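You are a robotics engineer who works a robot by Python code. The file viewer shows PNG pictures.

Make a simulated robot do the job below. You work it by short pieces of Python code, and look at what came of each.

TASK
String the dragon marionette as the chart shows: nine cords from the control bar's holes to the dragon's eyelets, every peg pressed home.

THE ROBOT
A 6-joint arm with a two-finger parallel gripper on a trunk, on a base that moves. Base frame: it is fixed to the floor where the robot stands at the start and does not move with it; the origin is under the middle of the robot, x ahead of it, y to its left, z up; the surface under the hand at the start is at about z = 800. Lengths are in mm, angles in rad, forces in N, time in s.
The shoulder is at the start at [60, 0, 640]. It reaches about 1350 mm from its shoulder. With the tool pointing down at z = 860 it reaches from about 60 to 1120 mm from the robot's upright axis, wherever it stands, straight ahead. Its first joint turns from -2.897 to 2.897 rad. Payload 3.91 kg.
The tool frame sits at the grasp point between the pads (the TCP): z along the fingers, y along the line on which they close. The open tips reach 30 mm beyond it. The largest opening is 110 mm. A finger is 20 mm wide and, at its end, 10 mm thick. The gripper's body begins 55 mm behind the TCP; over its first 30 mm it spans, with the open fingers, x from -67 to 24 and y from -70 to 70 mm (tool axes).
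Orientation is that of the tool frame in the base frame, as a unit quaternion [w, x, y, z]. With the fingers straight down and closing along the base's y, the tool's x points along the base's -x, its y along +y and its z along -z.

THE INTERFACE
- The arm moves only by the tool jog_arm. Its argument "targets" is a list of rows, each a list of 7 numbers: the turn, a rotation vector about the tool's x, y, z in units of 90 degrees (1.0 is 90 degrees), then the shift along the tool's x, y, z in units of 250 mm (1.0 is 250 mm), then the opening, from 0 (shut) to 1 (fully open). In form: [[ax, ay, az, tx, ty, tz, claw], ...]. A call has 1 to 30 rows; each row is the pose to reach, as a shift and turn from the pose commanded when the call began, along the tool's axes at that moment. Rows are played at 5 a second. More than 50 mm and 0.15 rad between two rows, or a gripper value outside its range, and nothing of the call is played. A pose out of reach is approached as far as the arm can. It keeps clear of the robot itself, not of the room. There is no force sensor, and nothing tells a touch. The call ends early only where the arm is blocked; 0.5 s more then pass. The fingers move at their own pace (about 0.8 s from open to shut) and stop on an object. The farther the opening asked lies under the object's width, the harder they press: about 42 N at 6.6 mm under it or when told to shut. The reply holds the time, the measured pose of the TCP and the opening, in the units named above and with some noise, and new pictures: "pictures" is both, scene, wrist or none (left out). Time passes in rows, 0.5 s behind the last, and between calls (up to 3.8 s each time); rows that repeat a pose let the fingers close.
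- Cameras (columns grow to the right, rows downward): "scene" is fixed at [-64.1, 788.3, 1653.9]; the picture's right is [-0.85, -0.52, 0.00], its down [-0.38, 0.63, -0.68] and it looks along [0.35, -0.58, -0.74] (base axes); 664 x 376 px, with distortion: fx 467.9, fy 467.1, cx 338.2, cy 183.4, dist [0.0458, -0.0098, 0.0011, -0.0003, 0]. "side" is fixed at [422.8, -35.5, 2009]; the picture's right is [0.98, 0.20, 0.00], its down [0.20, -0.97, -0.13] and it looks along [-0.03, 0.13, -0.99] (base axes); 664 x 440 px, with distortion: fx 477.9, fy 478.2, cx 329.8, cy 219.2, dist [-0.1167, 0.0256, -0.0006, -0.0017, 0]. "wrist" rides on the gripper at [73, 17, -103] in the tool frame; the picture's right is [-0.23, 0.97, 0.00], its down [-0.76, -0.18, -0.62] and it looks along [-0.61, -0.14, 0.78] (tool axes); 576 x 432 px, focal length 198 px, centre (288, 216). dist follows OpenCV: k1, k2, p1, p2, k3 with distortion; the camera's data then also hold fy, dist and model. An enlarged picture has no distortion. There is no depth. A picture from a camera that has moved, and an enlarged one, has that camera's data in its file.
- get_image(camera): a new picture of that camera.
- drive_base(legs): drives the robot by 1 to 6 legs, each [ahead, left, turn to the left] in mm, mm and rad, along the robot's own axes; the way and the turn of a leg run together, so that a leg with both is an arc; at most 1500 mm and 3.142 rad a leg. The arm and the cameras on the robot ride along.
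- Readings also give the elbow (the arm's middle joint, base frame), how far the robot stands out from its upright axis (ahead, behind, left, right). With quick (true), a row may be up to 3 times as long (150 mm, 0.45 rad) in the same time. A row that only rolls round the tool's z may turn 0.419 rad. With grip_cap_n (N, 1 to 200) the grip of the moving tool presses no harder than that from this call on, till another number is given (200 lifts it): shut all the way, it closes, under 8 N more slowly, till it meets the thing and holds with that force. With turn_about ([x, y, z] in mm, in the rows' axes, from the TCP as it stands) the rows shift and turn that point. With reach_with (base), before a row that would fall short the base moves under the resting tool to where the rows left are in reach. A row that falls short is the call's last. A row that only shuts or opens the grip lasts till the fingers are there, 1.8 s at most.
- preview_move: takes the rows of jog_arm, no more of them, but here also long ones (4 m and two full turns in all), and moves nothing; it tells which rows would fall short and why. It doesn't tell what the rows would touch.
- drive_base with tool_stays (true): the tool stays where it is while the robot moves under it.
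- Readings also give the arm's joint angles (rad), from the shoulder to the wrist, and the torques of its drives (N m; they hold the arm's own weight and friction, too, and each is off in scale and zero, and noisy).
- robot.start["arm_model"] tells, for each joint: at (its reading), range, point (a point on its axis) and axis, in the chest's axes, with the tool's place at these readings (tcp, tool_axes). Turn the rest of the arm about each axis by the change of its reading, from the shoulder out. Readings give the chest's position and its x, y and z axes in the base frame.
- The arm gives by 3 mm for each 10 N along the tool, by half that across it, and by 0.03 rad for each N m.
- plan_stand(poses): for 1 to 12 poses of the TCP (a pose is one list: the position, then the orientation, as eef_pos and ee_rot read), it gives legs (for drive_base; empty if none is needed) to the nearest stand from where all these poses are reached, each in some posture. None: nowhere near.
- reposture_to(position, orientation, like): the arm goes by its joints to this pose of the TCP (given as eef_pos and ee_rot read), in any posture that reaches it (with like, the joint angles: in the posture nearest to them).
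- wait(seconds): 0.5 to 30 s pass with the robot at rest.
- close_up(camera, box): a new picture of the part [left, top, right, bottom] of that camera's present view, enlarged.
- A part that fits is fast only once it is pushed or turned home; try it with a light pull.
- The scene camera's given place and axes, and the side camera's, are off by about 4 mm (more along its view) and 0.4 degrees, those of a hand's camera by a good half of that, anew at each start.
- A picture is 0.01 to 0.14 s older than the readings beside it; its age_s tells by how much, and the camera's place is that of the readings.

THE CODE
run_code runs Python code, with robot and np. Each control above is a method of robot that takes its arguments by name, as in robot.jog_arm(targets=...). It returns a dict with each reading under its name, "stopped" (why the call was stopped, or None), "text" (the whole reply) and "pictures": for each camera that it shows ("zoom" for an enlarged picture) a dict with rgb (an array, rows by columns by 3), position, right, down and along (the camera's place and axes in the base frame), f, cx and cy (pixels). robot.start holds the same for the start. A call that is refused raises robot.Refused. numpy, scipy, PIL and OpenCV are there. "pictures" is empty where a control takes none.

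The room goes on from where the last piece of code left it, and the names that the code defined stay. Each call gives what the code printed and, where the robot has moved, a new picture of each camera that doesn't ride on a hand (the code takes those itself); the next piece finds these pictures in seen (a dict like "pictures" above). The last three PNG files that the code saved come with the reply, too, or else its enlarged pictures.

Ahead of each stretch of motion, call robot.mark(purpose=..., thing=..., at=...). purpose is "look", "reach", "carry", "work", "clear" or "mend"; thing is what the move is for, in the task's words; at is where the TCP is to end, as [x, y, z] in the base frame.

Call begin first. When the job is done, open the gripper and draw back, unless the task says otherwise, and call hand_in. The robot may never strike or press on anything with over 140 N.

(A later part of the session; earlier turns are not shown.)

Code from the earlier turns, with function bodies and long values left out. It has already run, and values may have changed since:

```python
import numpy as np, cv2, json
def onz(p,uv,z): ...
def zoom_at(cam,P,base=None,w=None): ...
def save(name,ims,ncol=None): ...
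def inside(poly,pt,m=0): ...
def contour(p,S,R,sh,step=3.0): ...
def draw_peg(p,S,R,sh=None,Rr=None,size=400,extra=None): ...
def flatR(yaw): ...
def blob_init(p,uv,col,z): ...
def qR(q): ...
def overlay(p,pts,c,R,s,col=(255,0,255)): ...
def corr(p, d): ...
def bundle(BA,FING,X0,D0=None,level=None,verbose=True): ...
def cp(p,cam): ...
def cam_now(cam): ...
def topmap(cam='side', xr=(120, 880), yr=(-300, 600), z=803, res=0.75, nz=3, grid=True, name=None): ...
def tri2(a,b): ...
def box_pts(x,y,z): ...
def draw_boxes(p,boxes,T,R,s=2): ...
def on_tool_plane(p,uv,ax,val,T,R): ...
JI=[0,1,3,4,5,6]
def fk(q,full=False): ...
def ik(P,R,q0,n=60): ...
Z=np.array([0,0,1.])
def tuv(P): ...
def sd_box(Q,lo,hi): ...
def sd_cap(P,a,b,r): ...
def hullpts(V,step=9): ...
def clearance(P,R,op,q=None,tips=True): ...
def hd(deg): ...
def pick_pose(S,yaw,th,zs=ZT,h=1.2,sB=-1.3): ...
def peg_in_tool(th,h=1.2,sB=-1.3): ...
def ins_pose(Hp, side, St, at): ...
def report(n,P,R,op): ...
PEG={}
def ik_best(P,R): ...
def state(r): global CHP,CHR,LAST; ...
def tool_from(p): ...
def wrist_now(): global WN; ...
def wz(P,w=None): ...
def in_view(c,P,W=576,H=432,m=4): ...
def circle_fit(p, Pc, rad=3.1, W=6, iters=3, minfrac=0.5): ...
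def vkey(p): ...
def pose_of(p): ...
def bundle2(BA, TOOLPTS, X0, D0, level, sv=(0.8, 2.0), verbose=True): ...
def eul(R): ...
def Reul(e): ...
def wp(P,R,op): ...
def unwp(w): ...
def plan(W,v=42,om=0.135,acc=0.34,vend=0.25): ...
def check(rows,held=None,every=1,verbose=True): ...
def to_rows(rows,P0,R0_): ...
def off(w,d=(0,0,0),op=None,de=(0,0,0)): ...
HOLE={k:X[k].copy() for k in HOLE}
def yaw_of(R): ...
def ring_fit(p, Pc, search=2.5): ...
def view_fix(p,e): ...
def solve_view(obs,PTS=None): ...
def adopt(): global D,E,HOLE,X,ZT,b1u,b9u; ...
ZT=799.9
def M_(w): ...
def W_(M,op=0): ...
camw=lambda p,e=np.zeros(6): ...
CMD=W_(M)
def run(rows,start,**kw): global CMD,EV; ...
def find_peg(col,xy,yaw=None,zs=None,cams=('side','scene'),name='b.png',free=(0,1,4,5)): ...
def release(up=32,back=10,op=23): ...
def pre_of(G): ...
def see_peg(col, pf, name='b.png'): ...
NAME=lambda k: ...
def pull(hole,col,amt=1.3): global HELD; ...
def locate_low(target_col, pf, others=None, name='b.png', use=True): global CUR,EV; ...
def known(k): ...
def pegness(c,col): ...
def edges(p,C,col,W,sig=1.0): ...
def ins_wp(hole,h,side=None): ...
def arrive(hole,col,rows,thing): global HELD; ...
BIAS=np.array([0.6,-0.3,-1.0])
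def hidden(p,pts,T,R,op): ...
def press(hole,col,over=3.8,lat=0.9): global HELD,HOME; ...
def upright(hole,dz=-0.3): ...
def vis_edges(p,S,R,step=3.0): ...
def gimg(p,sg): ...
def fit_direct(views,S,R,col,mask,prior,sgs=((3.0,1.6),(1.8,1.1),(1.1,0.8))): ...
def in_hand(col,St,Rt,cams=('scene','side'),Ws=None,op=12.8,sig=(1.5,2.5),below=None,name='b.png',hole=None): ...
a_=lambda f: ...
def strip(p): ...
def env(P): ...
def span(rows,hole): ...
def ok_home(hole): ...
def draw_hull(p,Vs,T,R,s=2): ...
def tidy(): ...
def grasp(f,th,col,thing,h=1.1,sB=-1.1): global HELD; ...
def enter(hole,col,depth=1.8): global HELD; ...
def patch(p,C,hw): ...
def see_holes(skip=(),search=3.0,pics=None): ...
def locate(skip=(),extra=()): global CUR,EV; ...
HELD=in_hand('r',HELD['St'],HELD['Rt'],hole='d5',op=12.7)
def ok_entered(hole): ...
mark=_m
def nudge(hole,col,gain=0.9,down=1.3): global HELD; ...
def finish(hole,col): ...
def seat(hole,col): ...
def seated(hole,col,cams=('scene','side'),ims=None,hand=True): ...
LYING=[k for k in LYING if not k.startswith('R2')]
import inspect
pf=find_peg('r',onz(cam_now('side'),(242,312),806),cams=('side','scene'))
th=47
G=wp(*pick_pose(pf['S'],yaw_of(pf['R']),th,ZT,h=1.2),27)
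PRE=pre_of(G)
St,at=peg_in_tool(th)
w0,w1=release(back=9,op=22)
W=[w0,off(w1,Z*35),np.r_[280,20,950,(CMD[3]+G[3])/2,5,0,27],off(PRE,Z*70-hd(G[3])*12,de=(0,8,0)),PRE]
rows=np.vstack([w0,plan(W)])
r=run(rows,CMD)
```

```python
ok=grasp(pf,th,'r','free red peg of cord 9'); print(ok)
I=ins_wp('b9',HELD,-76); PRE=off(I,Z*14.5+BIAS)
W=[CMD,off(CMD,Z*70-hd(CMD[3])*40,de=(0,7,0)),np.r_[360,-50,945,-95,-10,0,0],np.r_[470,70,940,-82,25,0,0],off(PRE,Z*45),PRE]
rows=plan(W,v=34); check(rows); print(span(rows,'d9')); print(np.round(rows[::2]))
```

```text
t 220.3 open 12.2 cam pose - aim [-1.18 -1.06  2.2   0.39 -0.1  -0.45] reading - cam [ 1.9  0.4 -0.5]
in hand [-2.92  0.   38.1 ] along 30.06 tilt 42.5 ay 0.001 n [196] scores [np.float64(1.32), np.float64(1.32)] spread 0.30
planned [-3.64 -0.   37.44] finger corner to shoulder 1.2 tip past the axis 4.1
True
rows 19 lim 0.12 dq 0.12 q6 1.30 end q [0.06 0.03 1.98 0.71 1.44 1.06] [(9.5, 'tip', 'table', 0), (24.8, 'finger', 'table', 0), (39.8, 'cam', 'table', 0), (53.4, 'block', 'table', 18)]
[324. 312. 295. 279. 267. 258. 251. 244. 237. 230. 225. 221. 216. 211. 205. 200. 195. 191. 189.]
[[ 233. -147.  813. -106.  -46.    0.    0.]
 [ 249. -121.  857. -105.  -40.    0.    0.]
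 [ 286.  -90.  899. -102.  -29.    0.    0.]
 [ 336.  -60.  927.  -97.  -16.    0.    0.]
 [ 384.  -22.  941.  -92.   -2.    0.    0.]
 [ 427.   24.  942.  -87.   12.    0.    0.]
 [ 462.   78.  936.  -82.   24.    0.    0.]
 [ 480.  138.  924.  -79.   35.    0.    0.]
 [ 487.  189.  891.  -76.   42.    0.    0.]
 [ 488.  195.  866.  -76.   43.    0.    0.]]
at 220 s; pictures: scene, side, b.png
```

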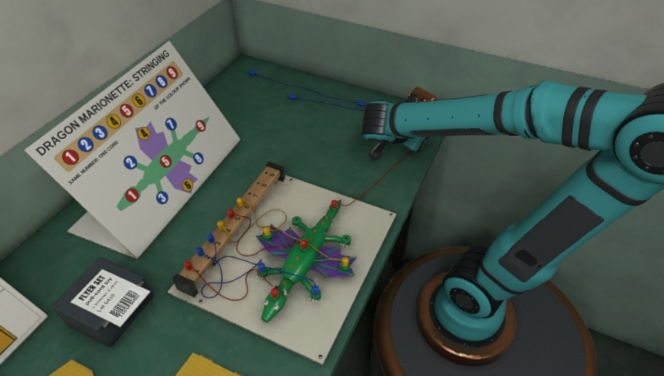

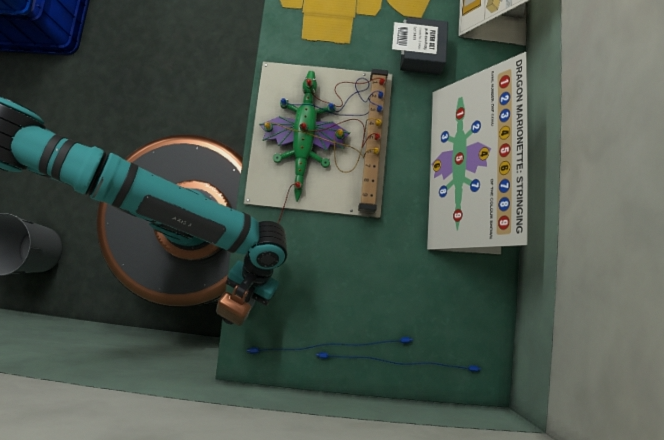

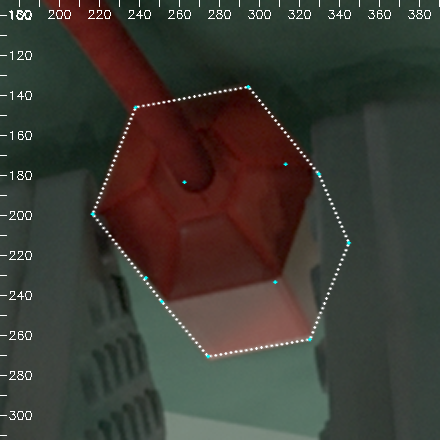

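```python
arrive('b9','r',rows,'red peg of cord 9 to bar hole 9')
```

```text
t 224.7 open 12.2 cam pose - aim [-4.25 -0.15  0.6   0.12  0.15  0.16] reading - cam [ 0.5 -0.8  0.7]
marks b7 b8 d7 d8 n5 n6 n7 n8 e [ 1.2 -0.6  0.2  1.6 -0.1 -0.7] sd [0.09 0.14 0.35] res 1.05
pose - cmd [-3.02 -0.72  0.79  0.11  0.24  0.2   0.  ]
in hand [-3.15 -0.12 38.56] along 30.40 tilt 42.9 ay -0.006 n [200, 136, 92] scores [np.float64(1.49), np.float64(1.49)] spread 0.01
shoulder-hole [-2.47 -0.87 13.79] tip-hole [-2.49 -0.9   4.94] lean deg [-0.1 -0.2]
[0.11, -24.29, -0.4, -18.42, 0.75, 0.59, 0.0]
at 225 s; pictures: scene, side, b.png, a.png
```

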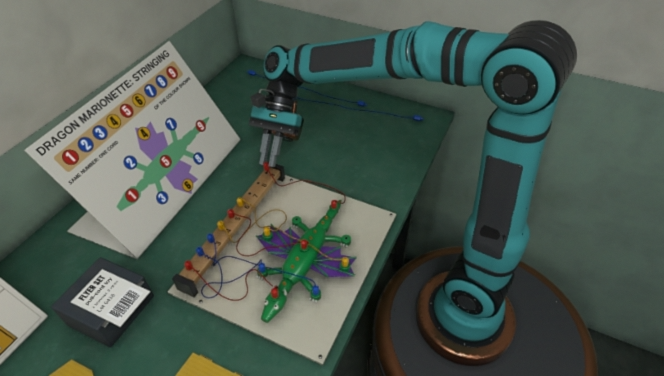

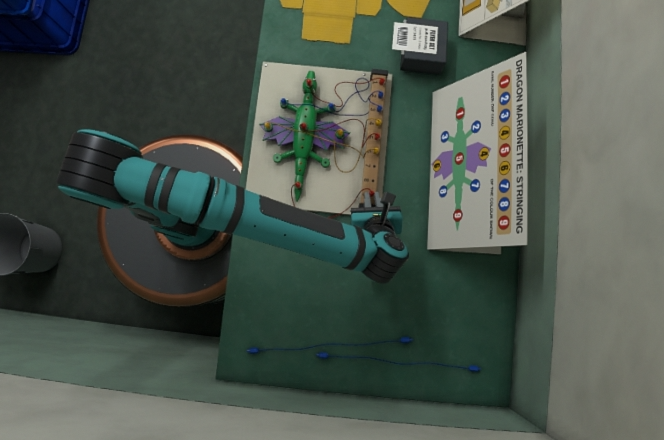

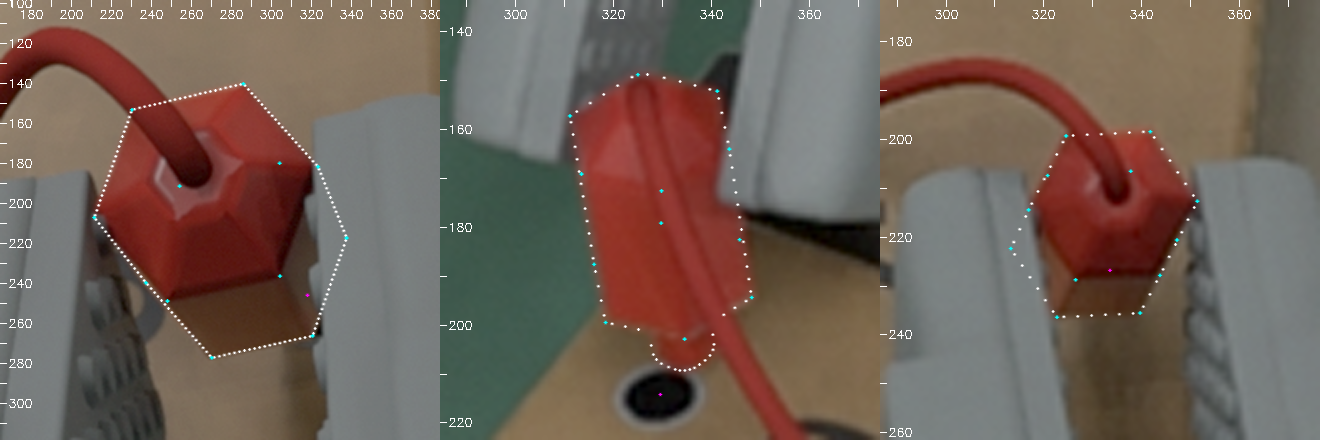

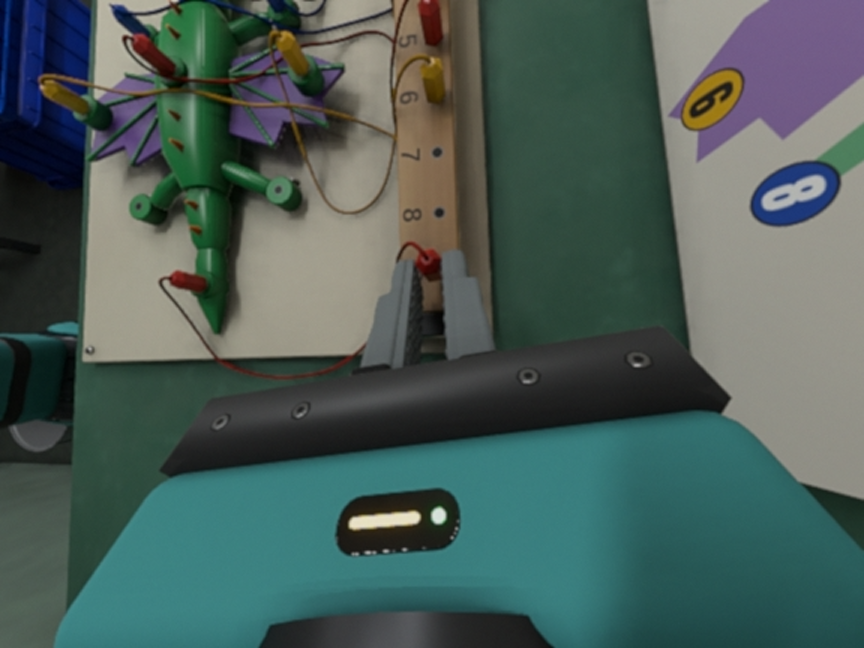

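```python
ims=[]
for c in ('scene','side'):
    z=zoom_at(c,HOLE['b9']+np.array([-15,0,0]),cam_now(c)); ims.append(cv2.resize(z['rgb'],None,fx=1,fy=1))
save('a.png',[cv2.resize(i,(664,int(664*i.shape[0]/i.shape[1]))) [:376] for i in ims])
```

```text
at 225 s; pictures: a.png
```

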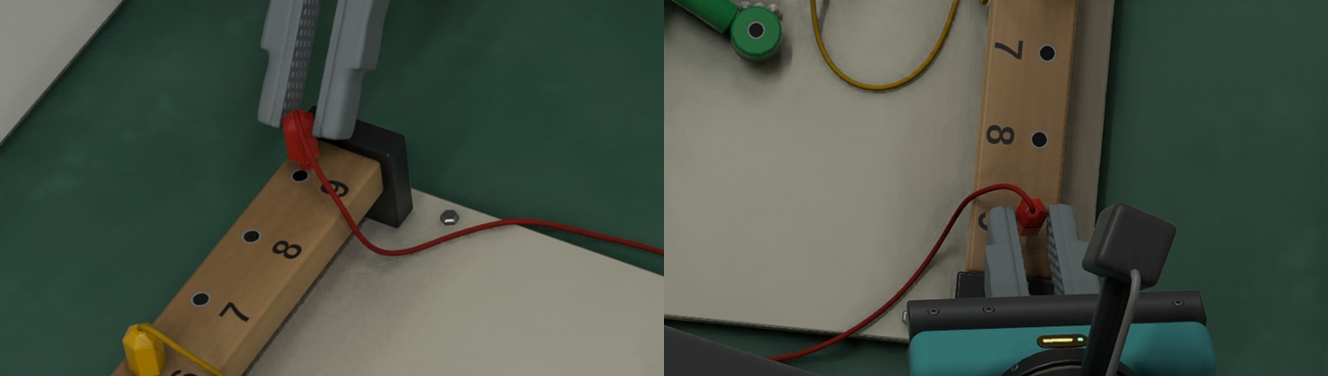

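```python
ok=seat('b9','r'); print(ok)
```

```text
--enter
t 225.5 open 12.2 cam pose - aim [-2.7   1.35  2.09 -0.04 -0.05  0.19] reading - cam [-0.7 -0.5 -0.6]
marks b7 b8 d7 d8 n5 n6 n7 n8 e [ 0.9 -1.6 -0.3  1.  -0.   0.4] sd [0.09 0.14 0.34] res 1.02
pose - cmd [-1.81 -0.25  1.81 -0.    0.01  0.21  0.  ] expected [-1.54 -0.02  0.97]
in hand [-3.06  0.08 38.51] along 30.42 tilt 42.6 ay 0.008 n [198, 121, 93] scores [np.float64(1.42), np.float64(1.42), np.float64(1.43)] spread 0.05
shoulder-hole [-0.06 -0.15  7.99] tip-hole [ 0.02 -0.11 -0.86] lean deg [0.5 0.3]
[1.22, -23.5, -0.37, -18.33, 0.41, 0.38, 0.0]
entered True
--press
shift [0.14 0.19 0.  ]
t 226.5 open 12.2 cam pose - aim [-1.83  0.6   5.   -0.12  0.42 -0.04] reading - cam [ 0.5 -1.   0.5]
marks b7 b8 d7 d8 n5 n6 n7 n8 e [ 0.  -1.1  0.4  1.8 -0.6  0.2] sd [0.08 0.14 0.33] res 1.20
pose - cmd [-1.77 -0.42  5.46 -0.06  0.51  0.03  0.  ]
in hand [-2.99  0.08 38.3 ] along 30.13 tilt 42.8 ay 0.007 n [197, 118, 91] scores [np.float64(1.42), np.float64(1.41), np.float64(1.42)] spread 0.10
shoulder-hole [ 0.12 -0.18 -0.09] tip-hole [ 0.16 -0.1  -8.94] lean deg [0.2 0.5]
[3.08, -16.01, 0.28, -12.8, -1.64, -1.14, 0.0]
home True
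--pull
t 227.1 open 12.2 cam pose - aim [-1.79  0.49 -1.09 -0.43  0.17 -1.1 ] reading - cam [-0.   0.4  0.4]
marks b7 b8 d7 d8 n5 n6 n7 n8 e [ 0.3 -1.  -0.1  2.1  0.7 -2. ] sd [0.08 0.14 0.33] res 1.11
pose - cmd [-1.44 -0.43 -1.14 -0.56  0.3  -1.11  0.  ] rise [ 0.33 -0.01  0.16]
in hand [-3.12 -0.06 38.68] along 30.60 tilt 42.6 ay 0.001 n [197, 119, 91] scores [np.float64(1.41), np.float64(1.41), np.float64(1.41)] spread 0.03
shoulder-hole [ 0.22 -0.1  -0.29] tip-hole [ 0.08 -0.06 -9.14] lean deg [-0.9  0.3]
[1.09, -25.07, -0.96, -22.54, 1.67, -1.14, -0.17]
home True
True
at 227 s; pictures: scene, side, b.png
```

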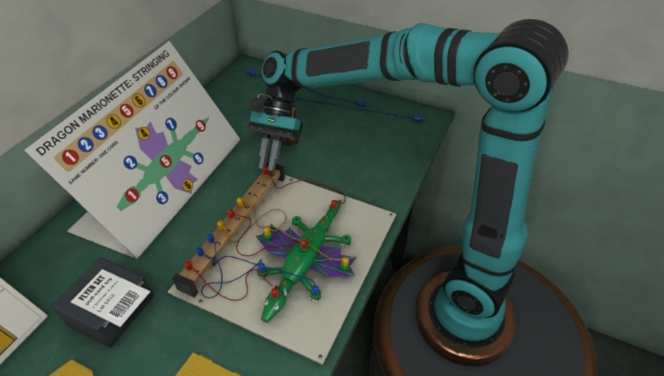

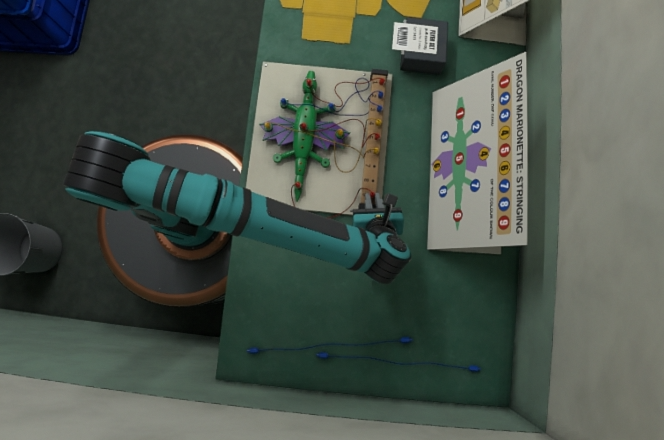

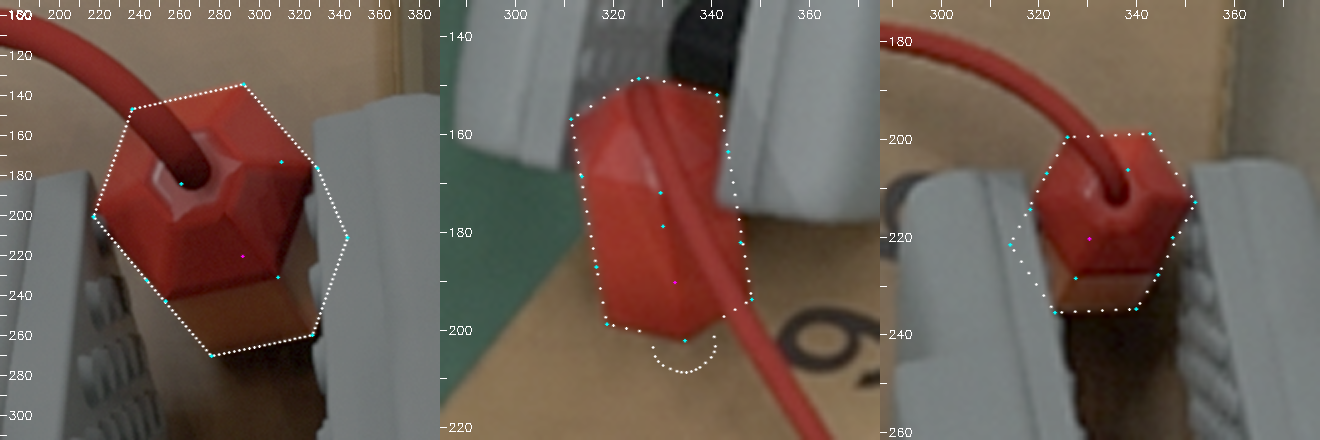

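```python
print({k:(np.round(PEG[k][0],1),round(PEG[k][1],1)) for k in LYING})
pf=find_peg('b',PEG['B3b'][0]-hd(PEG['B3b'][1])*9,yaw=PEG['B3b'][1],cams=('side','scene'))
for th in (46,48,50):
    G=wp(*pick_pose(pf['S'],yaw_of(pf['R']),th,ZT,h=1.2),27); report('pick %d'%th,*unwp(G),27)
    St,at=peg_in_tool(th)
    for side in (-50,-66,-80):
        report('  d7 %d'%side,*ins_pose(HOLE['d7'],side,St,at),22)
topmap('side',(150,900),(-260,420),805,0.8,'a.png')
```

```text
{'B3a': (array([ 273.5, -240.9,  805.9]), np.float64(-164.3)), 'B3b': (array([ 653.6, -133.4,  805.9]), np.float64(15.9)), 'B4a': (array([ 443.5, -214.7,  805.9]), np.float64(-173.8)), 'B4b': (array([ 836. , -170.5,  805.9]), np.float64(6.5))}
peg [ 653.6 -133.3  805.9] yaw 15.8 pitch -0.0 n [55, 7] rms 0.32
pick 46 [ 0.44  0.09  2.04  1.01  0.59 -1.47] lim 0.52 [(1.2, 'tip', 'table'), (16.5, 'finger', 'table'), (31.6, 'cam', 'table'), (44.5, 'wrist', 'wall')]
  d7 -50 [-0.12 -0.05  2.14  0.62  1.54  0.81] lim 0.42 [(-7.4, 'block', 'bar'), (2.0, 'tip', 'dragon'), (14.1, 'hinge', 'bar'), (23.6, 'finger', 'dragon')]
  d7 -66 [-0.08 -0.11  2.21  0.73  1.41  0.97] lim 0.35 [(3.0, 'block', 'board'), (3.9, 'tip', 'dragon'), (23.6, 'finger', 'dragon'), (31.1, 'body', 'bar')]
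  d7 -80 [-0.06 -0.18  2.27  0.8   1.28  1.12] lim 0.29 [(3.0, 'block', 'board'), (3.9, 'tip', 'dragon'), (23.6, 'finger', 'dragon'), (29.5, 'body', 'pegs')]
pick 48 [ 0.45  0.09  2.05  1.09  0.59 -1.54] lim 0.51 [(1.2, 'tip', 'table'), (15.9, 'finger', 'table'), (26.6, 'cam', 'table'), (43.6, 'wrist', 'wall')]
  d7 -50 [-0.13 -0.05  2.14  0.6   1.52  0.82] lim 0.42 [(-7.4, 'block', 'bar'), (1.9, 'tip', 'dragon'), (16.4, 'hinge', 'bar'), (23.9, 'finger', 'dragon')]
  d7 -66 [-0.09 -0.12  2.21  0.7   1.39  0.99] lim 0.36 [(4.0, 'tip', 'dragon'), (6.8, 'block', 'board'), (23.9, 'finger', 'dragon'), (33.4, 'body', 'bar')]
  d7 -80 [-0.07 -0.19  2.27  0.77  1.26  1.15] lim 0.30 [(4.2, 'tip', 'dragon'), (6.8, 'block', 'board'), (23.9, 'finger', 'dragon'), (31.2, 'body', 'pegs')]
pick 50 [ 0.46  0.09  2.07  1.17  0.59 -1.62] lim 0.50 [(1.2, 'tip', 'table'), (15.3, 'finger', 'table'), (21.6, 'cam', 'table'), (42.7, 'wrist', 'wall')]
  d7 -50 [-0.14 -0.06  2.14  0.58  1.5   0.84] lim 0.43 [(-6.9, 'block', 'bar'), (1.7, 'tip', 'dragon'), (19.7, 'hinge', 'bar'), (23.7, 'finger', 'dragon')]
  d7 -66 [-0.1  -0.13  2.2   0.67  1.38  1.01] lim 0.36 [(3.7, 'tip', 'dragon'), (10.7, 'block', 'board'), (24.2, 'finger', 'dragon'), (35.6, 'body', 'bar')]
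  d7 -80 [-0.09 -0.19  2.26  0.74  1.25  1.17] lim 0.30 [(4.4, 'tip', 'dragon'), (10.7, 'block', 'board'), (24.2, 'finger', 'dragon'), (32.9, 'body', 'pegs')]
Traceback (most recent call last):
  File "code111", line 8, in <module>
    topmap('side',(150,900),(-260,420),805,0.8,'a.png')
    ~~~~~~^^^^^^^^^^^^^^^^^^^^^^^^^^^^^^^^^^^^^^^^^^^^^
  File "code13", line 10, in topmap
    w,h=W/nz,H/nz; out=np.zeros(G.shape,np.uint8)
        ~^~~
TypeError: unsupported operand type(s) for /: 'int' and 'str'
at 227 s; pictures: b.png
```

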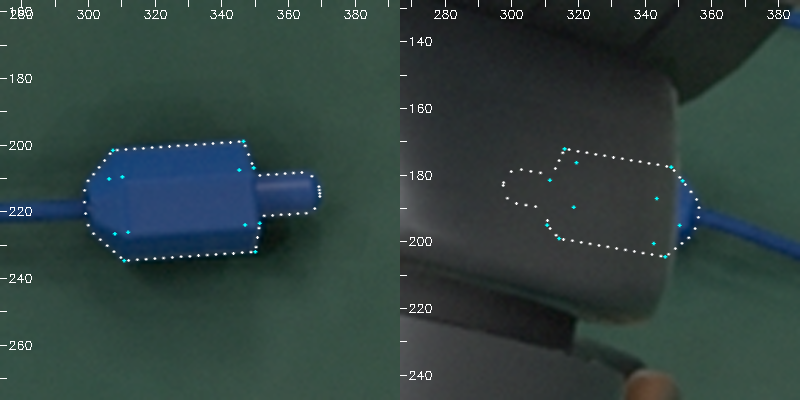

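```python
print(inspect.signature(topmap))
th=50
pf=find_peg('b',PEG['B3b'][0]-hd(PEG['B3b'][1])*9,yaw=PEG['B3b'][1],cams=('side',),name=None)
St,at=peg_in_tool(th)
for side in (-56,-59,-62,-65):
    report('  d7 %d'%side,*ins_pose(HOLE['d7'],side,St,at),22)
G=wp(*pick_pose(pf['S'],yaw_of(pf['R']),th,ZT,h=1.2),27); PRE=pre_of(G)
w0,w1=release(back=4,op=22)
W=[w0,off(w1,Z*35),np.r_[560,30,950,(CMD[3]+G[3])/2,0,0,27],off(PRE,Z*70-hd(G[3])*12,de=(0,8,0)),PRE]
rows=np.vstack([w0,plan(W)]); lim,wst=check(rows); print(np.round(rows[::2],0))
q=np.array(LAST['joint angles'])
for w in rows:
    q,e=ik(*unwp(w),q); print(np.round(q[JI],2))
```

```text
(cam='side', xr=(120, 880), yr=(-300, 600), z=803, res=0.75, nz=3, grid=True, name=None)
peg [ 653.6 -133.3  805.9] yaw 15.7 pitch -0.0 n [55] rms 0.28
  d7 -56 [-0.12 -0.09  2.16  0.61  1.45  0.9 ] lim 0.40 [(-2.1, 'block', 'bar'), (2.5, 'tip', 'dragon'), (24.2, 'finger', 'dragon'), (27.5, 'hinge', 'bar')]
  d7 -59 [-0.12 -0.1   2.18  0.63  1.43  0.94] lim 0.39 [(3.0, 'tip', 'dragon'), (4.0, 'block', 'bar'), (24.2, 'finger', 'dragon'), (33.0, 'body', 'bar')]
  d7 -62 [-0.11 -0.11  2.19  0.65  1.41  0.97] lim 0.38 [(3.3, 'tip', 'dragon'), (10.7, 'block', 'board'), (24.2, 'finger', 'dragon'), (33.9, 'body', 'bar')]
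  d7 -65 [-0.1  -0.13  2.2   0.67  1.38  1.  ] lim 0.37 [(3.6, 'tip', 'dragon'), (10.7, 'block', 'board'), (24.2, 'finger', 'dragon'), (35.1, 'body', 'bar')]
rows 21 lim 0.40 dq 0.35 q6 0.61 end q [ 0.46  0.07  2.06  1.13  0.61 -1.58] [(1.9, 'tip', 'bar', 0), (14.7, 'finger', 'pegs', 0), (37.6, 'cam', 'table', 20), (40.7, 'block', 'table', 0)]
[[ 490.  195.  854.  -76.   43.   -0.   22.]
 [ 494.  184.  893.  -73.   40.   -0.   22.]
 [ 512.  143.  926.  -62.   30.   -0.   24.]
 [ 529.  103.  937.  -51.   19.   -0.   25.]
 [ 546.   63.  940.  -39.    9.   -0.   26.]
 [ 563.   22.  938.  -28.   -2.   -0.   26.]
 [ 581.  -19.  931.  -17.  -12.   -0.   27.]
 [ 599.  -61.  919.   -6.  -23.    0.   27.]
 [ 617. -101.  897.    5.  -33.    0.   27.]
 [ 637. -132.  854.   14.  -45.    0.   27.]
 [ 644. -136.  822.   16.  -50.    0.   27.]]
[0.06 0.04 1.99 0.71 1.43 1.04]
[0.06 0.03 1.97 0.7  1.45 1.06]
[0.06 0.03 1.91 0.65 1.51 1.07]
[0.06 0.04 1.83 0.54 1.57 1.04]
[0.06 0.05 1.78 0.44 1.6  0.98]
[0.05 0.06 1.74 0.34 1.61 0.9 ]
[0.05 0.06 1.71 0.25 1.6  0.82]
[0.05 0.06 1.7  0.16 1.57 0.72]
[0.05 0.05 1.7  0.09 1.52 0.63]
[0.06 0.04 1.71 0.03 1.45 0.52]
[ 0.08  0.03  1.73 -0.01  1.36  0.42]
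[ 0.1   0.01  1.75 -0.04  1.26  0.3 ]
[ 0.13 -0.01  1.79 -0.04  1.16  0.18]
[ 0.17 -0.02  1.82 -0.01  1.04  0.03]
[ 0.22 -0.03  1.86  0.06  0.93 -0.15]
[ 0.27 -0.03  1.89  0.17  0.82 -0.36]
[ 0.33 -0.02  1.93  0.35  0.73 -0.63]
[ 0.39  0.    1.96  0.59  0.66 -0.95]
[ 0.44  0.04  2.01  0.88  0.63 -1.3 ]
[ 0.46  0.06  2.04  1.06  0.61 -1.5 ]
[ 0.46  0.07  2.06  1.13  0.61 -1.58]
at 227 s; pictures: 1323_zoom.png, 1324_zoom.png
```

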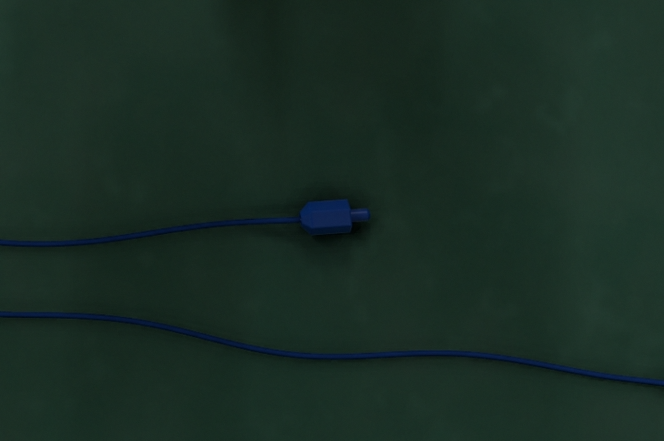

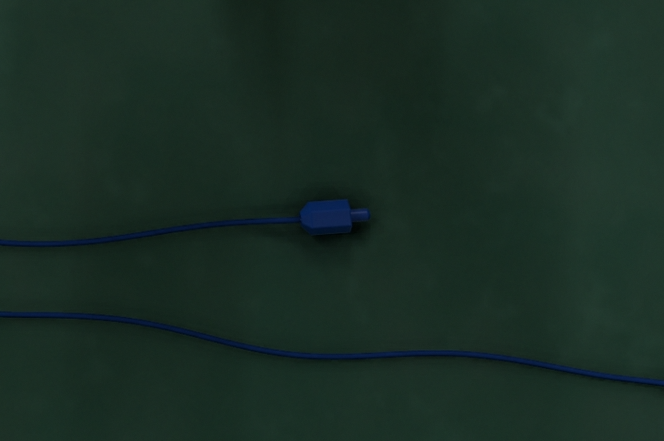

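```python
print(wst)
mark('reach','blue peg of cord 7',PRE); r=run(rows,CMD); print(r['stopped']); f=locate_low('b',pf)
```

```text
{'body': (61.1, 'table', 20), 'block': (40.7, 'table', 0), 'hinge': (87.0, 'table', 0), 'cam': (37.6, 'table', 20), 'tip': (1.9, 'bar', 0), 'finger': (14.7, 'pegs', 0), 'wrist': (41.9, 'wall', 20), 'fore': (59.8, 'wall', 20), 'upper': (116.7, 'table', 6)}
t 232.6 open 26.5 cam pose - aim [-1.48 -0.08 -0.03 -0.15  0.29  0.13] reading - cam [ 0.9 -0.4  0.2]
None
used ['t'] e0 [ 0.6 -0.   0.3] e [ 0.8 -0.7  0.6 -0.2 -1.8  0.1] res [-0.2  0.1]
seen - map [-1.75 -0.23  0.58] yaw 15.9 n 110 rms 0.36 pose - cmd [-0.7 -0.8  0.6 -0.1  0.2  0.1  0. ]
at 233 s; pictures: scene, side, b.png
```

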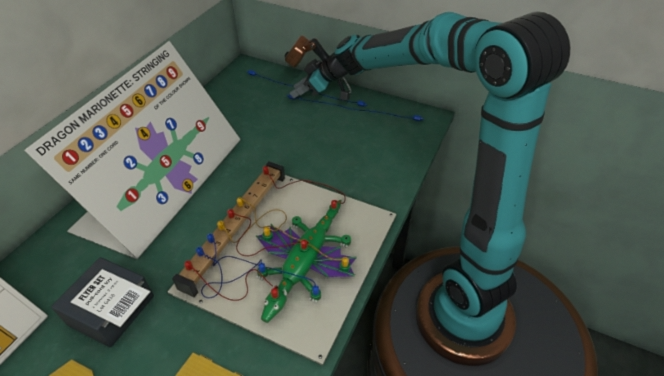

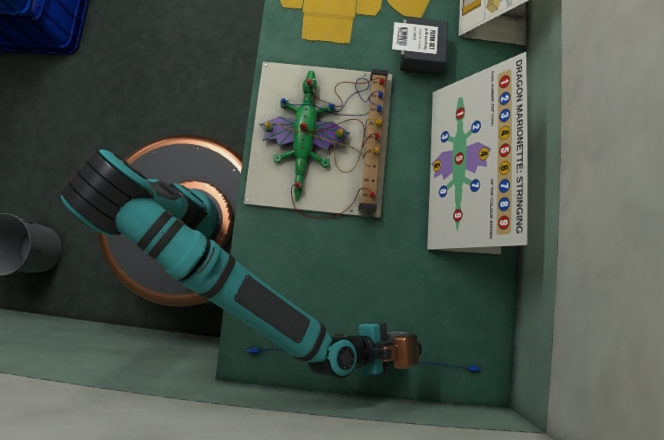

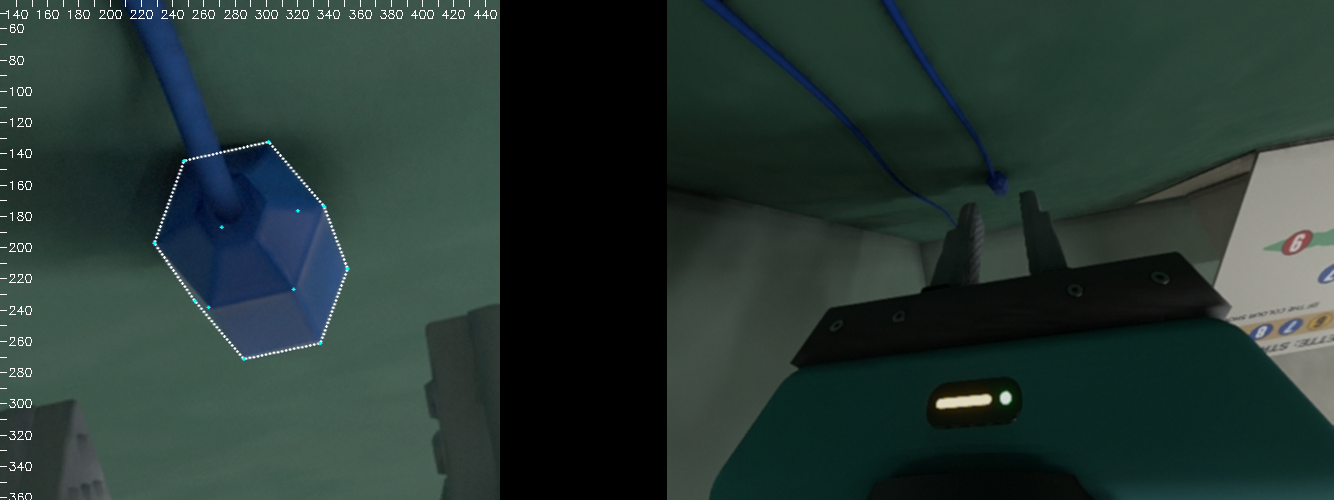

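```python
ok=grasp(pf,th,'b','blue peg of cord 7'); print(ok)
LYING[:]=[k for k in LYING if not k.startswith('B3')]
I=ins_wp('d7',HELD,-64); PRE=off(I,Z*14.5+BIAS)
W=[CMD,off(CMD,Z*70-hd(CMD[3])*40,de=(0,7,0)),np.r_[480,-70,945,-12,-15,0,0],np.r_[350,90,950,-48,22,0,0],off(PRE,Z*60),PRE]
rows=plan(W,v=34); lim,wst=check(rows); print(wst); print(np.round(rows[::2]))
```

```text
t 234.3 open 12.4 cam pose - aim [ 0.1  -0.81  0.12 -0.35  0.28  0.43] reading - cam [1.5 0.6 0.9]
in hand [-3.15 -0.19 36.81] along 29.69 tilt 41.4 ay -0.016 n [194] scores [np.float64(1.22), np.float64(1.22)] spread 0.40
planned [-2.72  0.   37.54] finger corner to shoulder 0.6 tip past the axis 5.4
True
rows 23 lim 0.36 dq 0.25 q6 0.59 end q [-0.1  -0.13  2.18  0.68  1.42  0.99] [(9.8, 'tip', 'table', 0), (15.8, 'block', 'bar', 22), (24.3, 'finger', 'table', 0), (32.7, 'cam', 'table', 0)]
{'body': (44.5, 'bar', 22), 'block': (15.8, 'bar', 22), 'hinge': (48.5, 'bar', 22), 'cam': (32.7, 'table', 0), 'tip': (9.8, 'table', 0), 'finger': (24.3, 'table', 0), 'wrist': (43.1, 'wall', 0), 'fore': (61.1, 'wall', 0), 'upper': (117.1, 'table', 0)}
[[ 645. -135.  814.   16.  -49.    0.    0.]
 [ 614. -135.  857.   13.  -43.    0.    0.]
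 [ 567. -118.  897.    6.  -33.    0.    0.]
 [ 518.  -89.  923.   -4.  -23.    0.    0.]
 [ 474.  -53.  939.  -15.  -12.    0.    0.]
 [ 434.  -12.  946.  -25.   -2.    0.    0.]
 [ 397.   34.  948.  -35.    9.   -0.    0.]
 [ 368.   90.  943.  -45.   20.   -0.    0.]
 [ 354.  152.  931.  -54.   29.   -0.    0.]
 [ 355.  213.  909.  -60.   36.   -0.    0.]
 [ 357.  256.  865.  -64.   41.   -0.    0.]
 [ 357.  261.  839.  -64.   41.   -0.    0.]]
at 234 s; pictures: scene, side, b.png
```

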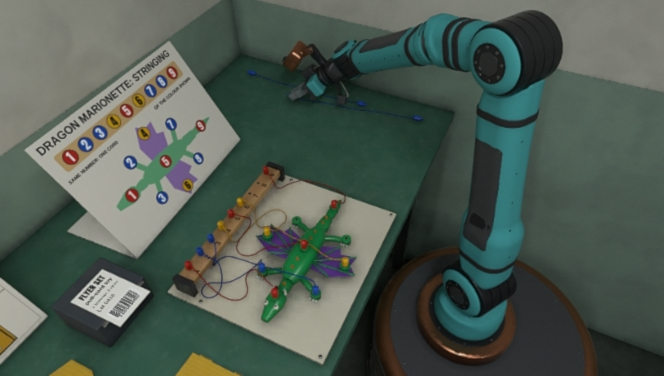

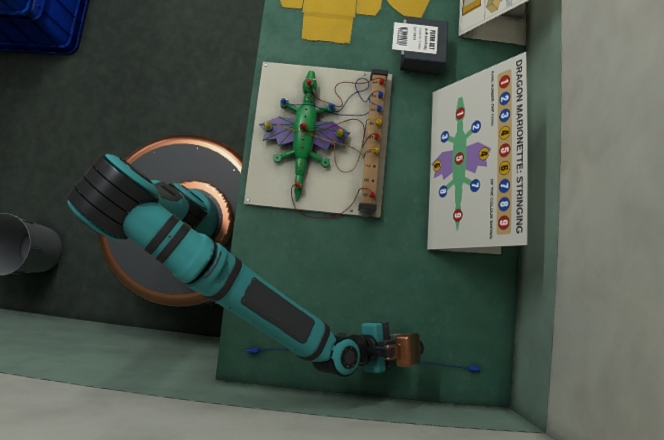

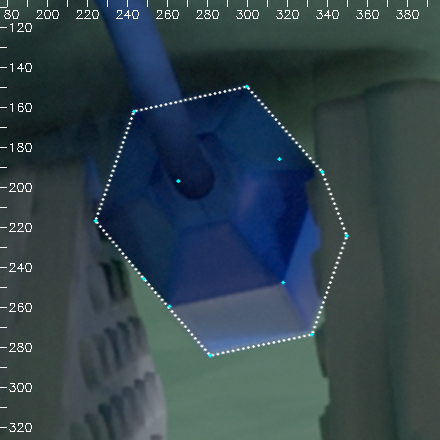

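```python
arrive('d7','b',rows,'blue peg of cord 7 to the far rear foot')
ims=[zoom_at(c,HOLE['d7']+np.array([0,-15,0]),cam_now(c))['rgb'][:376] for c in ('scene','side')]; save('c.png',ims)
```

```text
t 239.9 open 12.4 cam pose - aim [-2.38  1.18 -0.54 -0.22  0.12 -0.3 ] reading - cam [ 0.6 -0.6 -0.2]
marks b7 d8 n7 e [ 1.5 -1.4  0.8  0.1 -0.2 -1.2] sd [0.24 0.1  0.14] res 0.52
pose - cmd [-0.83 -0.22  0.22 -0.27  0.12 -0.29  0.  ]
in hand [-3.08 -0.05 36.82] along 29.64 tilt 41.4 ay 0.001 n [200, 165, 97] scores [np.float64(1.38), np.float64(1.38)] spread 0.00
shoulder-hole [-0.22 -0.44 13.76] tip-hole [-0.25 -0.43  4.91] lean deg [-0.2  0. ]
[0.09, -15.78, -0.1, -17.84, 0.61, 0.83, 0.0]
at 240 s; pictures: scene, side, b.png, a.png, c.png
```

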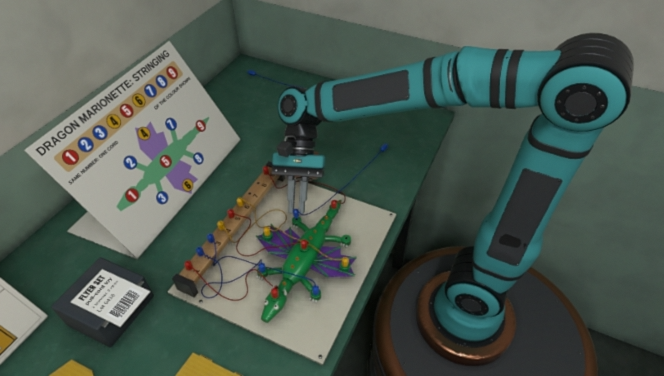

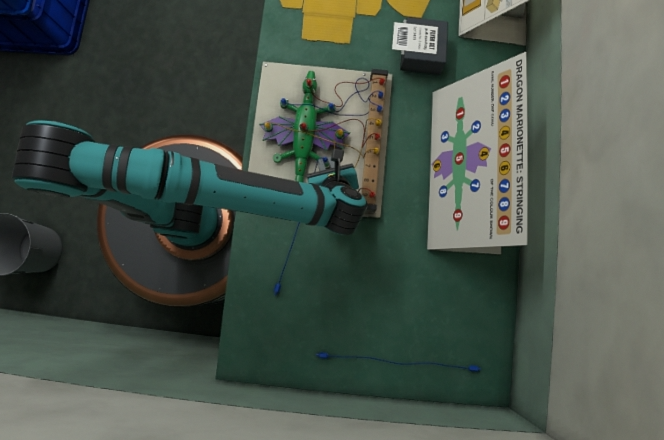

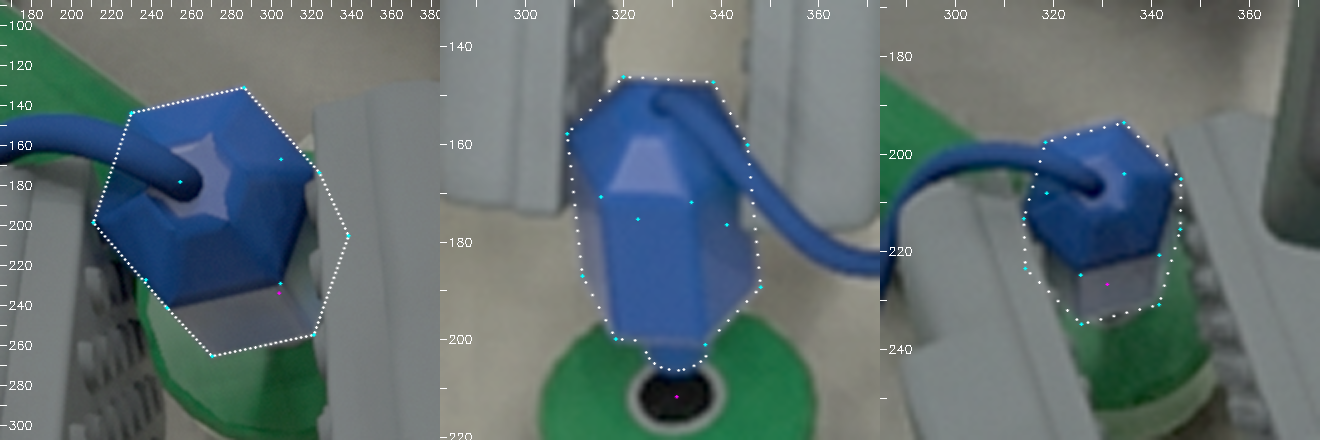

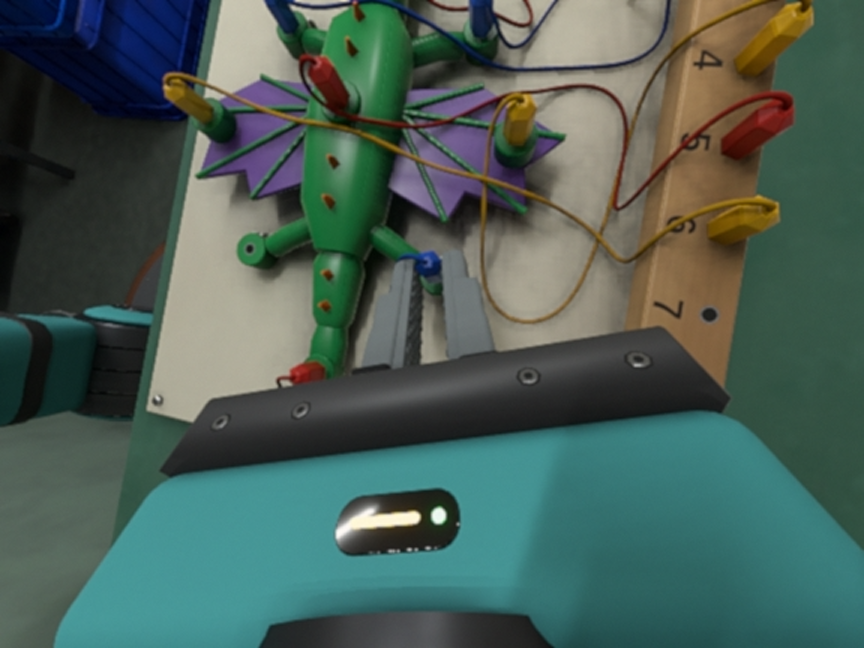

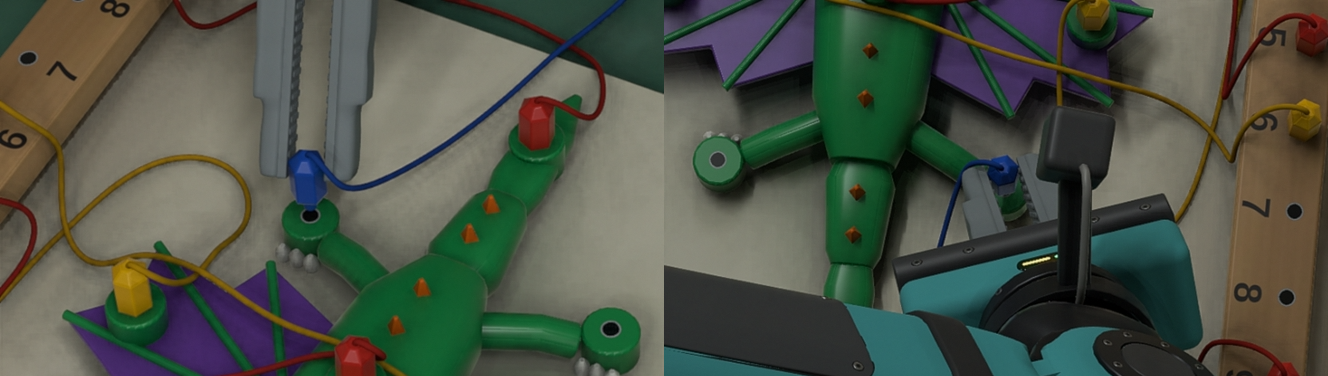

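```python
ok=seat('d7','b'); print(ok)
```

```text
--enter
t 240.9 open 12.4 cam pose - aim [-0.86  0.38 -0.11  0.07  0.31 -0.02] reading - cam [ 0.2 -1.4  0.3]
marks b7 d8 n7 e [ 0.5 -1.2  0.5  0.1  0.5 -1.9] sd [0.23 0.09 0.13] res 0.46
pose - cmd [-0.32 -0.79  0.36 -0.05  0.33 -0.05  0.  ] expected [-0.66  0.18  0.75]
in hand [-2.77 -0.08 37.04] along 30.28 tilt 39.7 ay 0.003 n [194, 151, 97] scores [np.float64(1.52), np.float64(1.52), np.float64(1.52)] spread 0.01
shoulder-hole [ 0.13 -0.63  6.7 ] tip-hole [ 0.03 -0.33 -2.14] lean deg [-0.7  1.9]
[1.81, -15.49, -0.73, -15.41, -0.21, 1.08, -0.08]
entered True
--press
shift [-0.25  0.93  0.  ]
t 241.9 open 12.4 cam pose - aim [ 0.9  -1.02  4.86  0.1   0.39 -0.3 ] reading - cam [-1.6  0.7  0.1]
marks b7 d8 n7 e [-0.8 -0.4 -0.1  0.   1.9 -1. ] sd [0.23 0.08 0.13] res 0.65
pose - cmd [ 0.03 -1.43  4.79 -0.04  0.44 -0.43  0.  ]
in hand [-2.77 -0.16 36.92] along 30.08 tilt 40.0 ay -0.001 n [197, 151, 96] scores [np.float64(1.51), np.float64(1.51), np.float64(1.51)] spread 0.03
shoulder-hole [ 0.2  -0.46 -0.14] tip-hole [ 0.03 -0.22 -8.98] lean deg [-1.1  1.5]
[0.92, -9.58, -0.44, -14.38, -0.42, -1.09, -0.1]
home True
--pull
t 242.6 open 12.4 cam pose - aim [-0.88 -1.74 -3.03 -0.22 -0.09 -0.83] reading - cam [0.1 1.5 1.9]
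marks b7 d8 n7 e [ 1.   0.4  1.7  0.3  0.6 -1. ] sd [0.21 0.08 0.13] res 0.56
pose - cmd [ 0.16 -1.32 -1.35 -0.3  -0.06 -0.86  0.  ] rise [ 0.12  0.11 -0.05]
in hand [-2.76 -0.2  36.91] along 30.07 tilt 39.9 ay -0.004 n [200, 152, 95] scores [np.float64(1.51), np.float64(1.51), np.float64(1.51)] spread 0.01
shoulder-hole [ 0.28 -0.4  -0.16] tip-hole [ 0.08 -0.26 -9.  ] lean deg [-1.3  0.9]
[-0.52, -18.18, -0.68, -22.27, 2.43, 0.43, -0.13]
home True
True
at 243 s; pictures: scene, side, b.png
```

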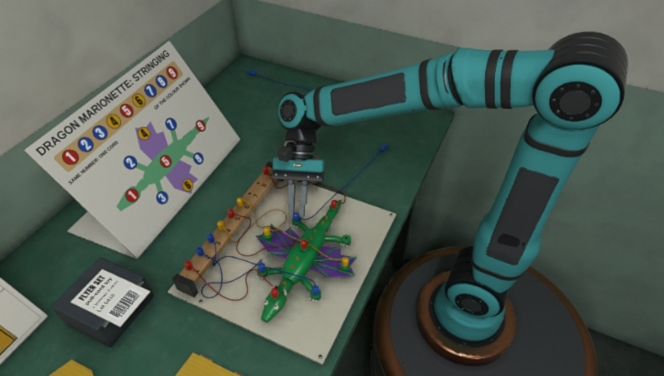

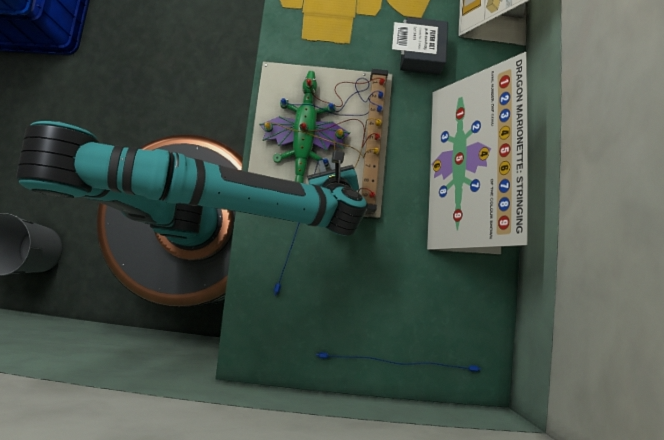

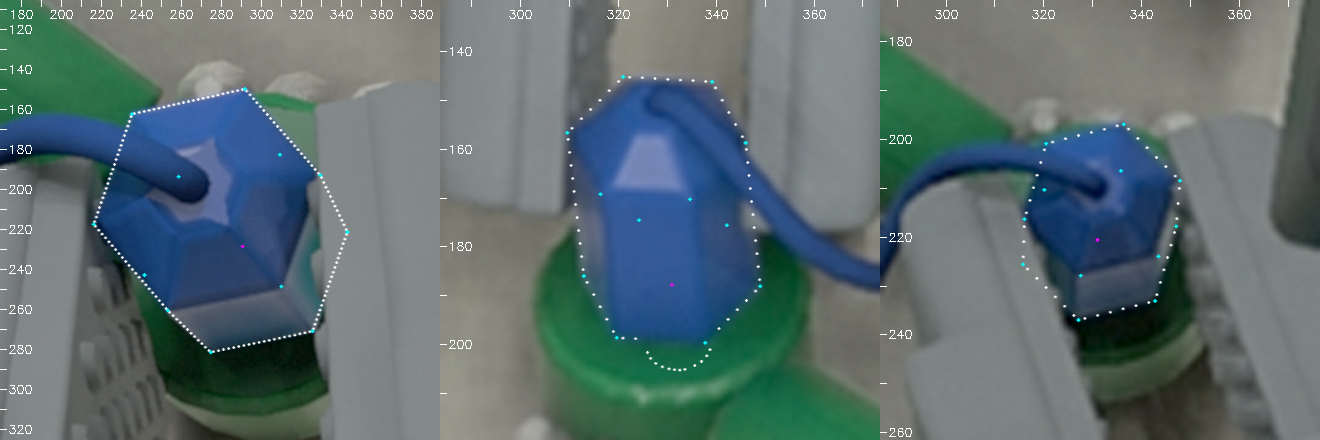

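```python
pf=find_peg('b',onz(cam_now('side'),(277,290),806),cams=('side','scene'))
for th in (46,48):
    G=wp(*pick_pose(pf['S'],yaw_of(pf['R']),th,ZT,h=1.2),27); report('pick %d'%th,*unwp(G),27)
    St,at=peg_in_tool(th)
    for side in (-20,-30,-42,-55,-70):
        report('  b7 %d'%side,*ins_pose(HOLE['b7'],side,St,at),22)
th=47
G=wp(*pick_pose(pf['S'],yaw_of(pf['R']),th,ZT,h=1.2),27); PRE=pre_of(G)
w0,w1=release(back=9,op=22)
W=[w0,off(w1,Z*40),np.r_[345,90,955,(CMD[3]+G[3])/2,5,0,27],off(PRE,Z*70-hd(G[3])*12,de=(0,8,0)),PRE]
rows=np.vstack([w0,plan(W)]); lim,wst=check(rows); print(wst); print(np.round(rows[::2],0))
```

```text
peg [304.9 -84.5 805.9] yaw -94.3 pitch 0.0 n [59, 50] rms 0.47
pick 46 [-0.06 -0.28  2.41 -0.84  1.28  2.07] lim 0.15 [(1.2, 'tip', 'table'), (16.5, 'finger', 'table'), (31.6, 'cam', 'table'), (50.2, 'body', 'table')]
  b7 -20 [-0.21  0.23  1.76  0.39  1.82  0.52] lim 0.19 [(0.7, 'tip', 'bar'), (15.9, 'block', 'chart'), (16.5, 'finger', 'bar'), (28.9, 'hinge', 'chart')]
  b7 -30 [-0.17  0.2   1.8   0.47  1.76  0.63] lim 0.25 [(0.7, 'tip', 'bar'), (16.5, 'finger', 'bar'), (25.6, 'block', 'chart'), (43.4, 'hinge', 'chart')]
  b7 -42 [-0.14  0.17  1.85  0.56  1.67  0.77] lim 0.34 [(0.7, 'tip', 'bar'), (16.5, 'finger', 'bar'), (31.3, 'block', 'bar'), (36.5, 'body', 'pegs')]
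  b7 -55 [-0.1   0.12  1.91  0.65  1.56  0.9 ] lim 0.45 [(0.7, 'tip', 'bar'), (9.0, 'block', 'bar'), (16.5, 'finger', 'bar'), (32.1, 'body', 'pegs')]
  b7 -70 [-0.08  0.05  1.98  0.74  1.42  1.06] lim 0.58 [(0.7, 'tip', 'bar'), (2.3, 'block', 'bar'), (16.5, 'finger', 'bar'), (30.7, 'body', 'pegs')]
pick 48 [-0.08 -0.28  2.42 -0.87  1.3   2.1 ] lim 0.15 [(1.2, 'tip', 'table'), (15.9, 'finger', 'table'), (26.6, 'cam', 'table'), (47.7, 'body', 'table')]
  b7 -20 [-0.21  0.22  1.76  0.37  1.79  0.52] lim 0.21 [(0.7, 'tip', 'bar'), (17.0, 'finger', 'bar'), (18.8, 'block', 'chart'), (33.8, 'hinge', 'chart')]
  b7 -30 [-0.18  0.19  1.8   0.45  1.73  0.64] lim 0.27 [(0.7, 'tip', 'bar'), (17.0, 'finger', 'bar'), (28.5, 'block', 'chart'), (44.4, 'body', 'pegs')]
  b7 -42 [-0.14  0.16  1.85  0.54  1.65  0.77] lim 0.36 [(0.7, 'tip', 'bar'), (17.0, 'finger', 'bar'), (32.5, 'block', 'bar'), (37.8, 'body', 'pegs')]
  b7 -55 [-0.11  0.11  1.91  0.63  1.54  0.91] lim 0.47 [(0.7, 'tip', 'bar'), (10.8, 'block', 'bar'), (17.0, 'finger', 'bar'), (34.0, 'body', 'pegs')]
  b7 -70 [-0.08  0.05  1.98  0.71  1.4   1.08] lim 0.59 [(0.7, 'tip', 'bar'), (4.8, 'block', 'bar'), (17.0, 'finger', 'bar'), (32.9, 'body', 'pegs')]
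rows 17 lim 0.17 dq 0.13 q6 1.33 end q [-0.09 -0.29  2.39 -0.84  1.33  2.07] [(3.3, 'tip', 'pegs', 0), (8.3, 'block', 'board', 0), (13.1, 'finger', 'pegs', 0), (33.4, 'body', 'bar', 0)]
{'body': (33.4, 'bar', 0), 'block': (8.3, 'board', 0), 'hinge': (42.9, 'bar', 0), 'cam': (44.3, 'board', 16), 'tip': (3.3, 'pegs', 0), 'finger': (13.1, 'pegs', 0), 'wrist': (70.1, 'bar', 0), 'fore': (109.9, 'pegs', 16), 'upper': (146.4, 'table', 0)}
[[357. 262. 826. -64.  41.   0.  22.]
 [358. 250. 866. -65.  40.   0.  22.]
 [355. 193. 918. -70.  28.   0.  24.]
 [348. 132. 937. -75.  14.   0.  26.]
 [339.  76. 939. -81.  -0.   0.  27.]
 [328.  24. 927. -86. -14.   0.  27.]
 [316. -24. 902. -90. -28.   0.  27.]
 [307. -65. 852. -94. -42.   0.  27.]
 [306. -74. 821. -94. -47.   0.  27.]]
at 243 s; pictures: b.png
```

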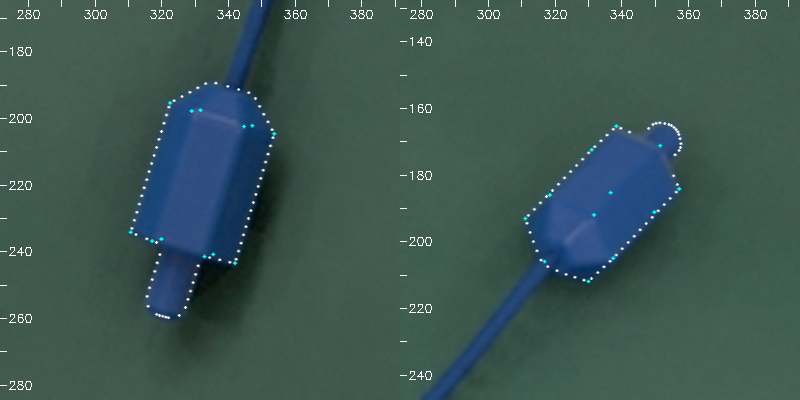

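```python
mark('reach','free blue peg of cord 7',PRE); r=run(rows,CMD); print(r['stopped']); f=locate_low('b',pf)
```

```text
t 246.7 open 26.3 cam pose - aim [-1.91 -0.56 -0.11  0.51  0.1  -0.33] reading - cam [-0.7  1.9  0.3]
None
used ['t'] e0 [0.2 0.9 0.4] e [-0.1  0.7  1.2 -0.9 -1.  -1.5] res [-0.   0.2]
seen - map [0.2  1.25 0.46] yaw -94.5 n 120 rms 0.17 pose - cmd [-2.   0.2  1.1  0.4  0.  -0.2  0. ]
at 247 s; pictures: scene, side, b.png
```

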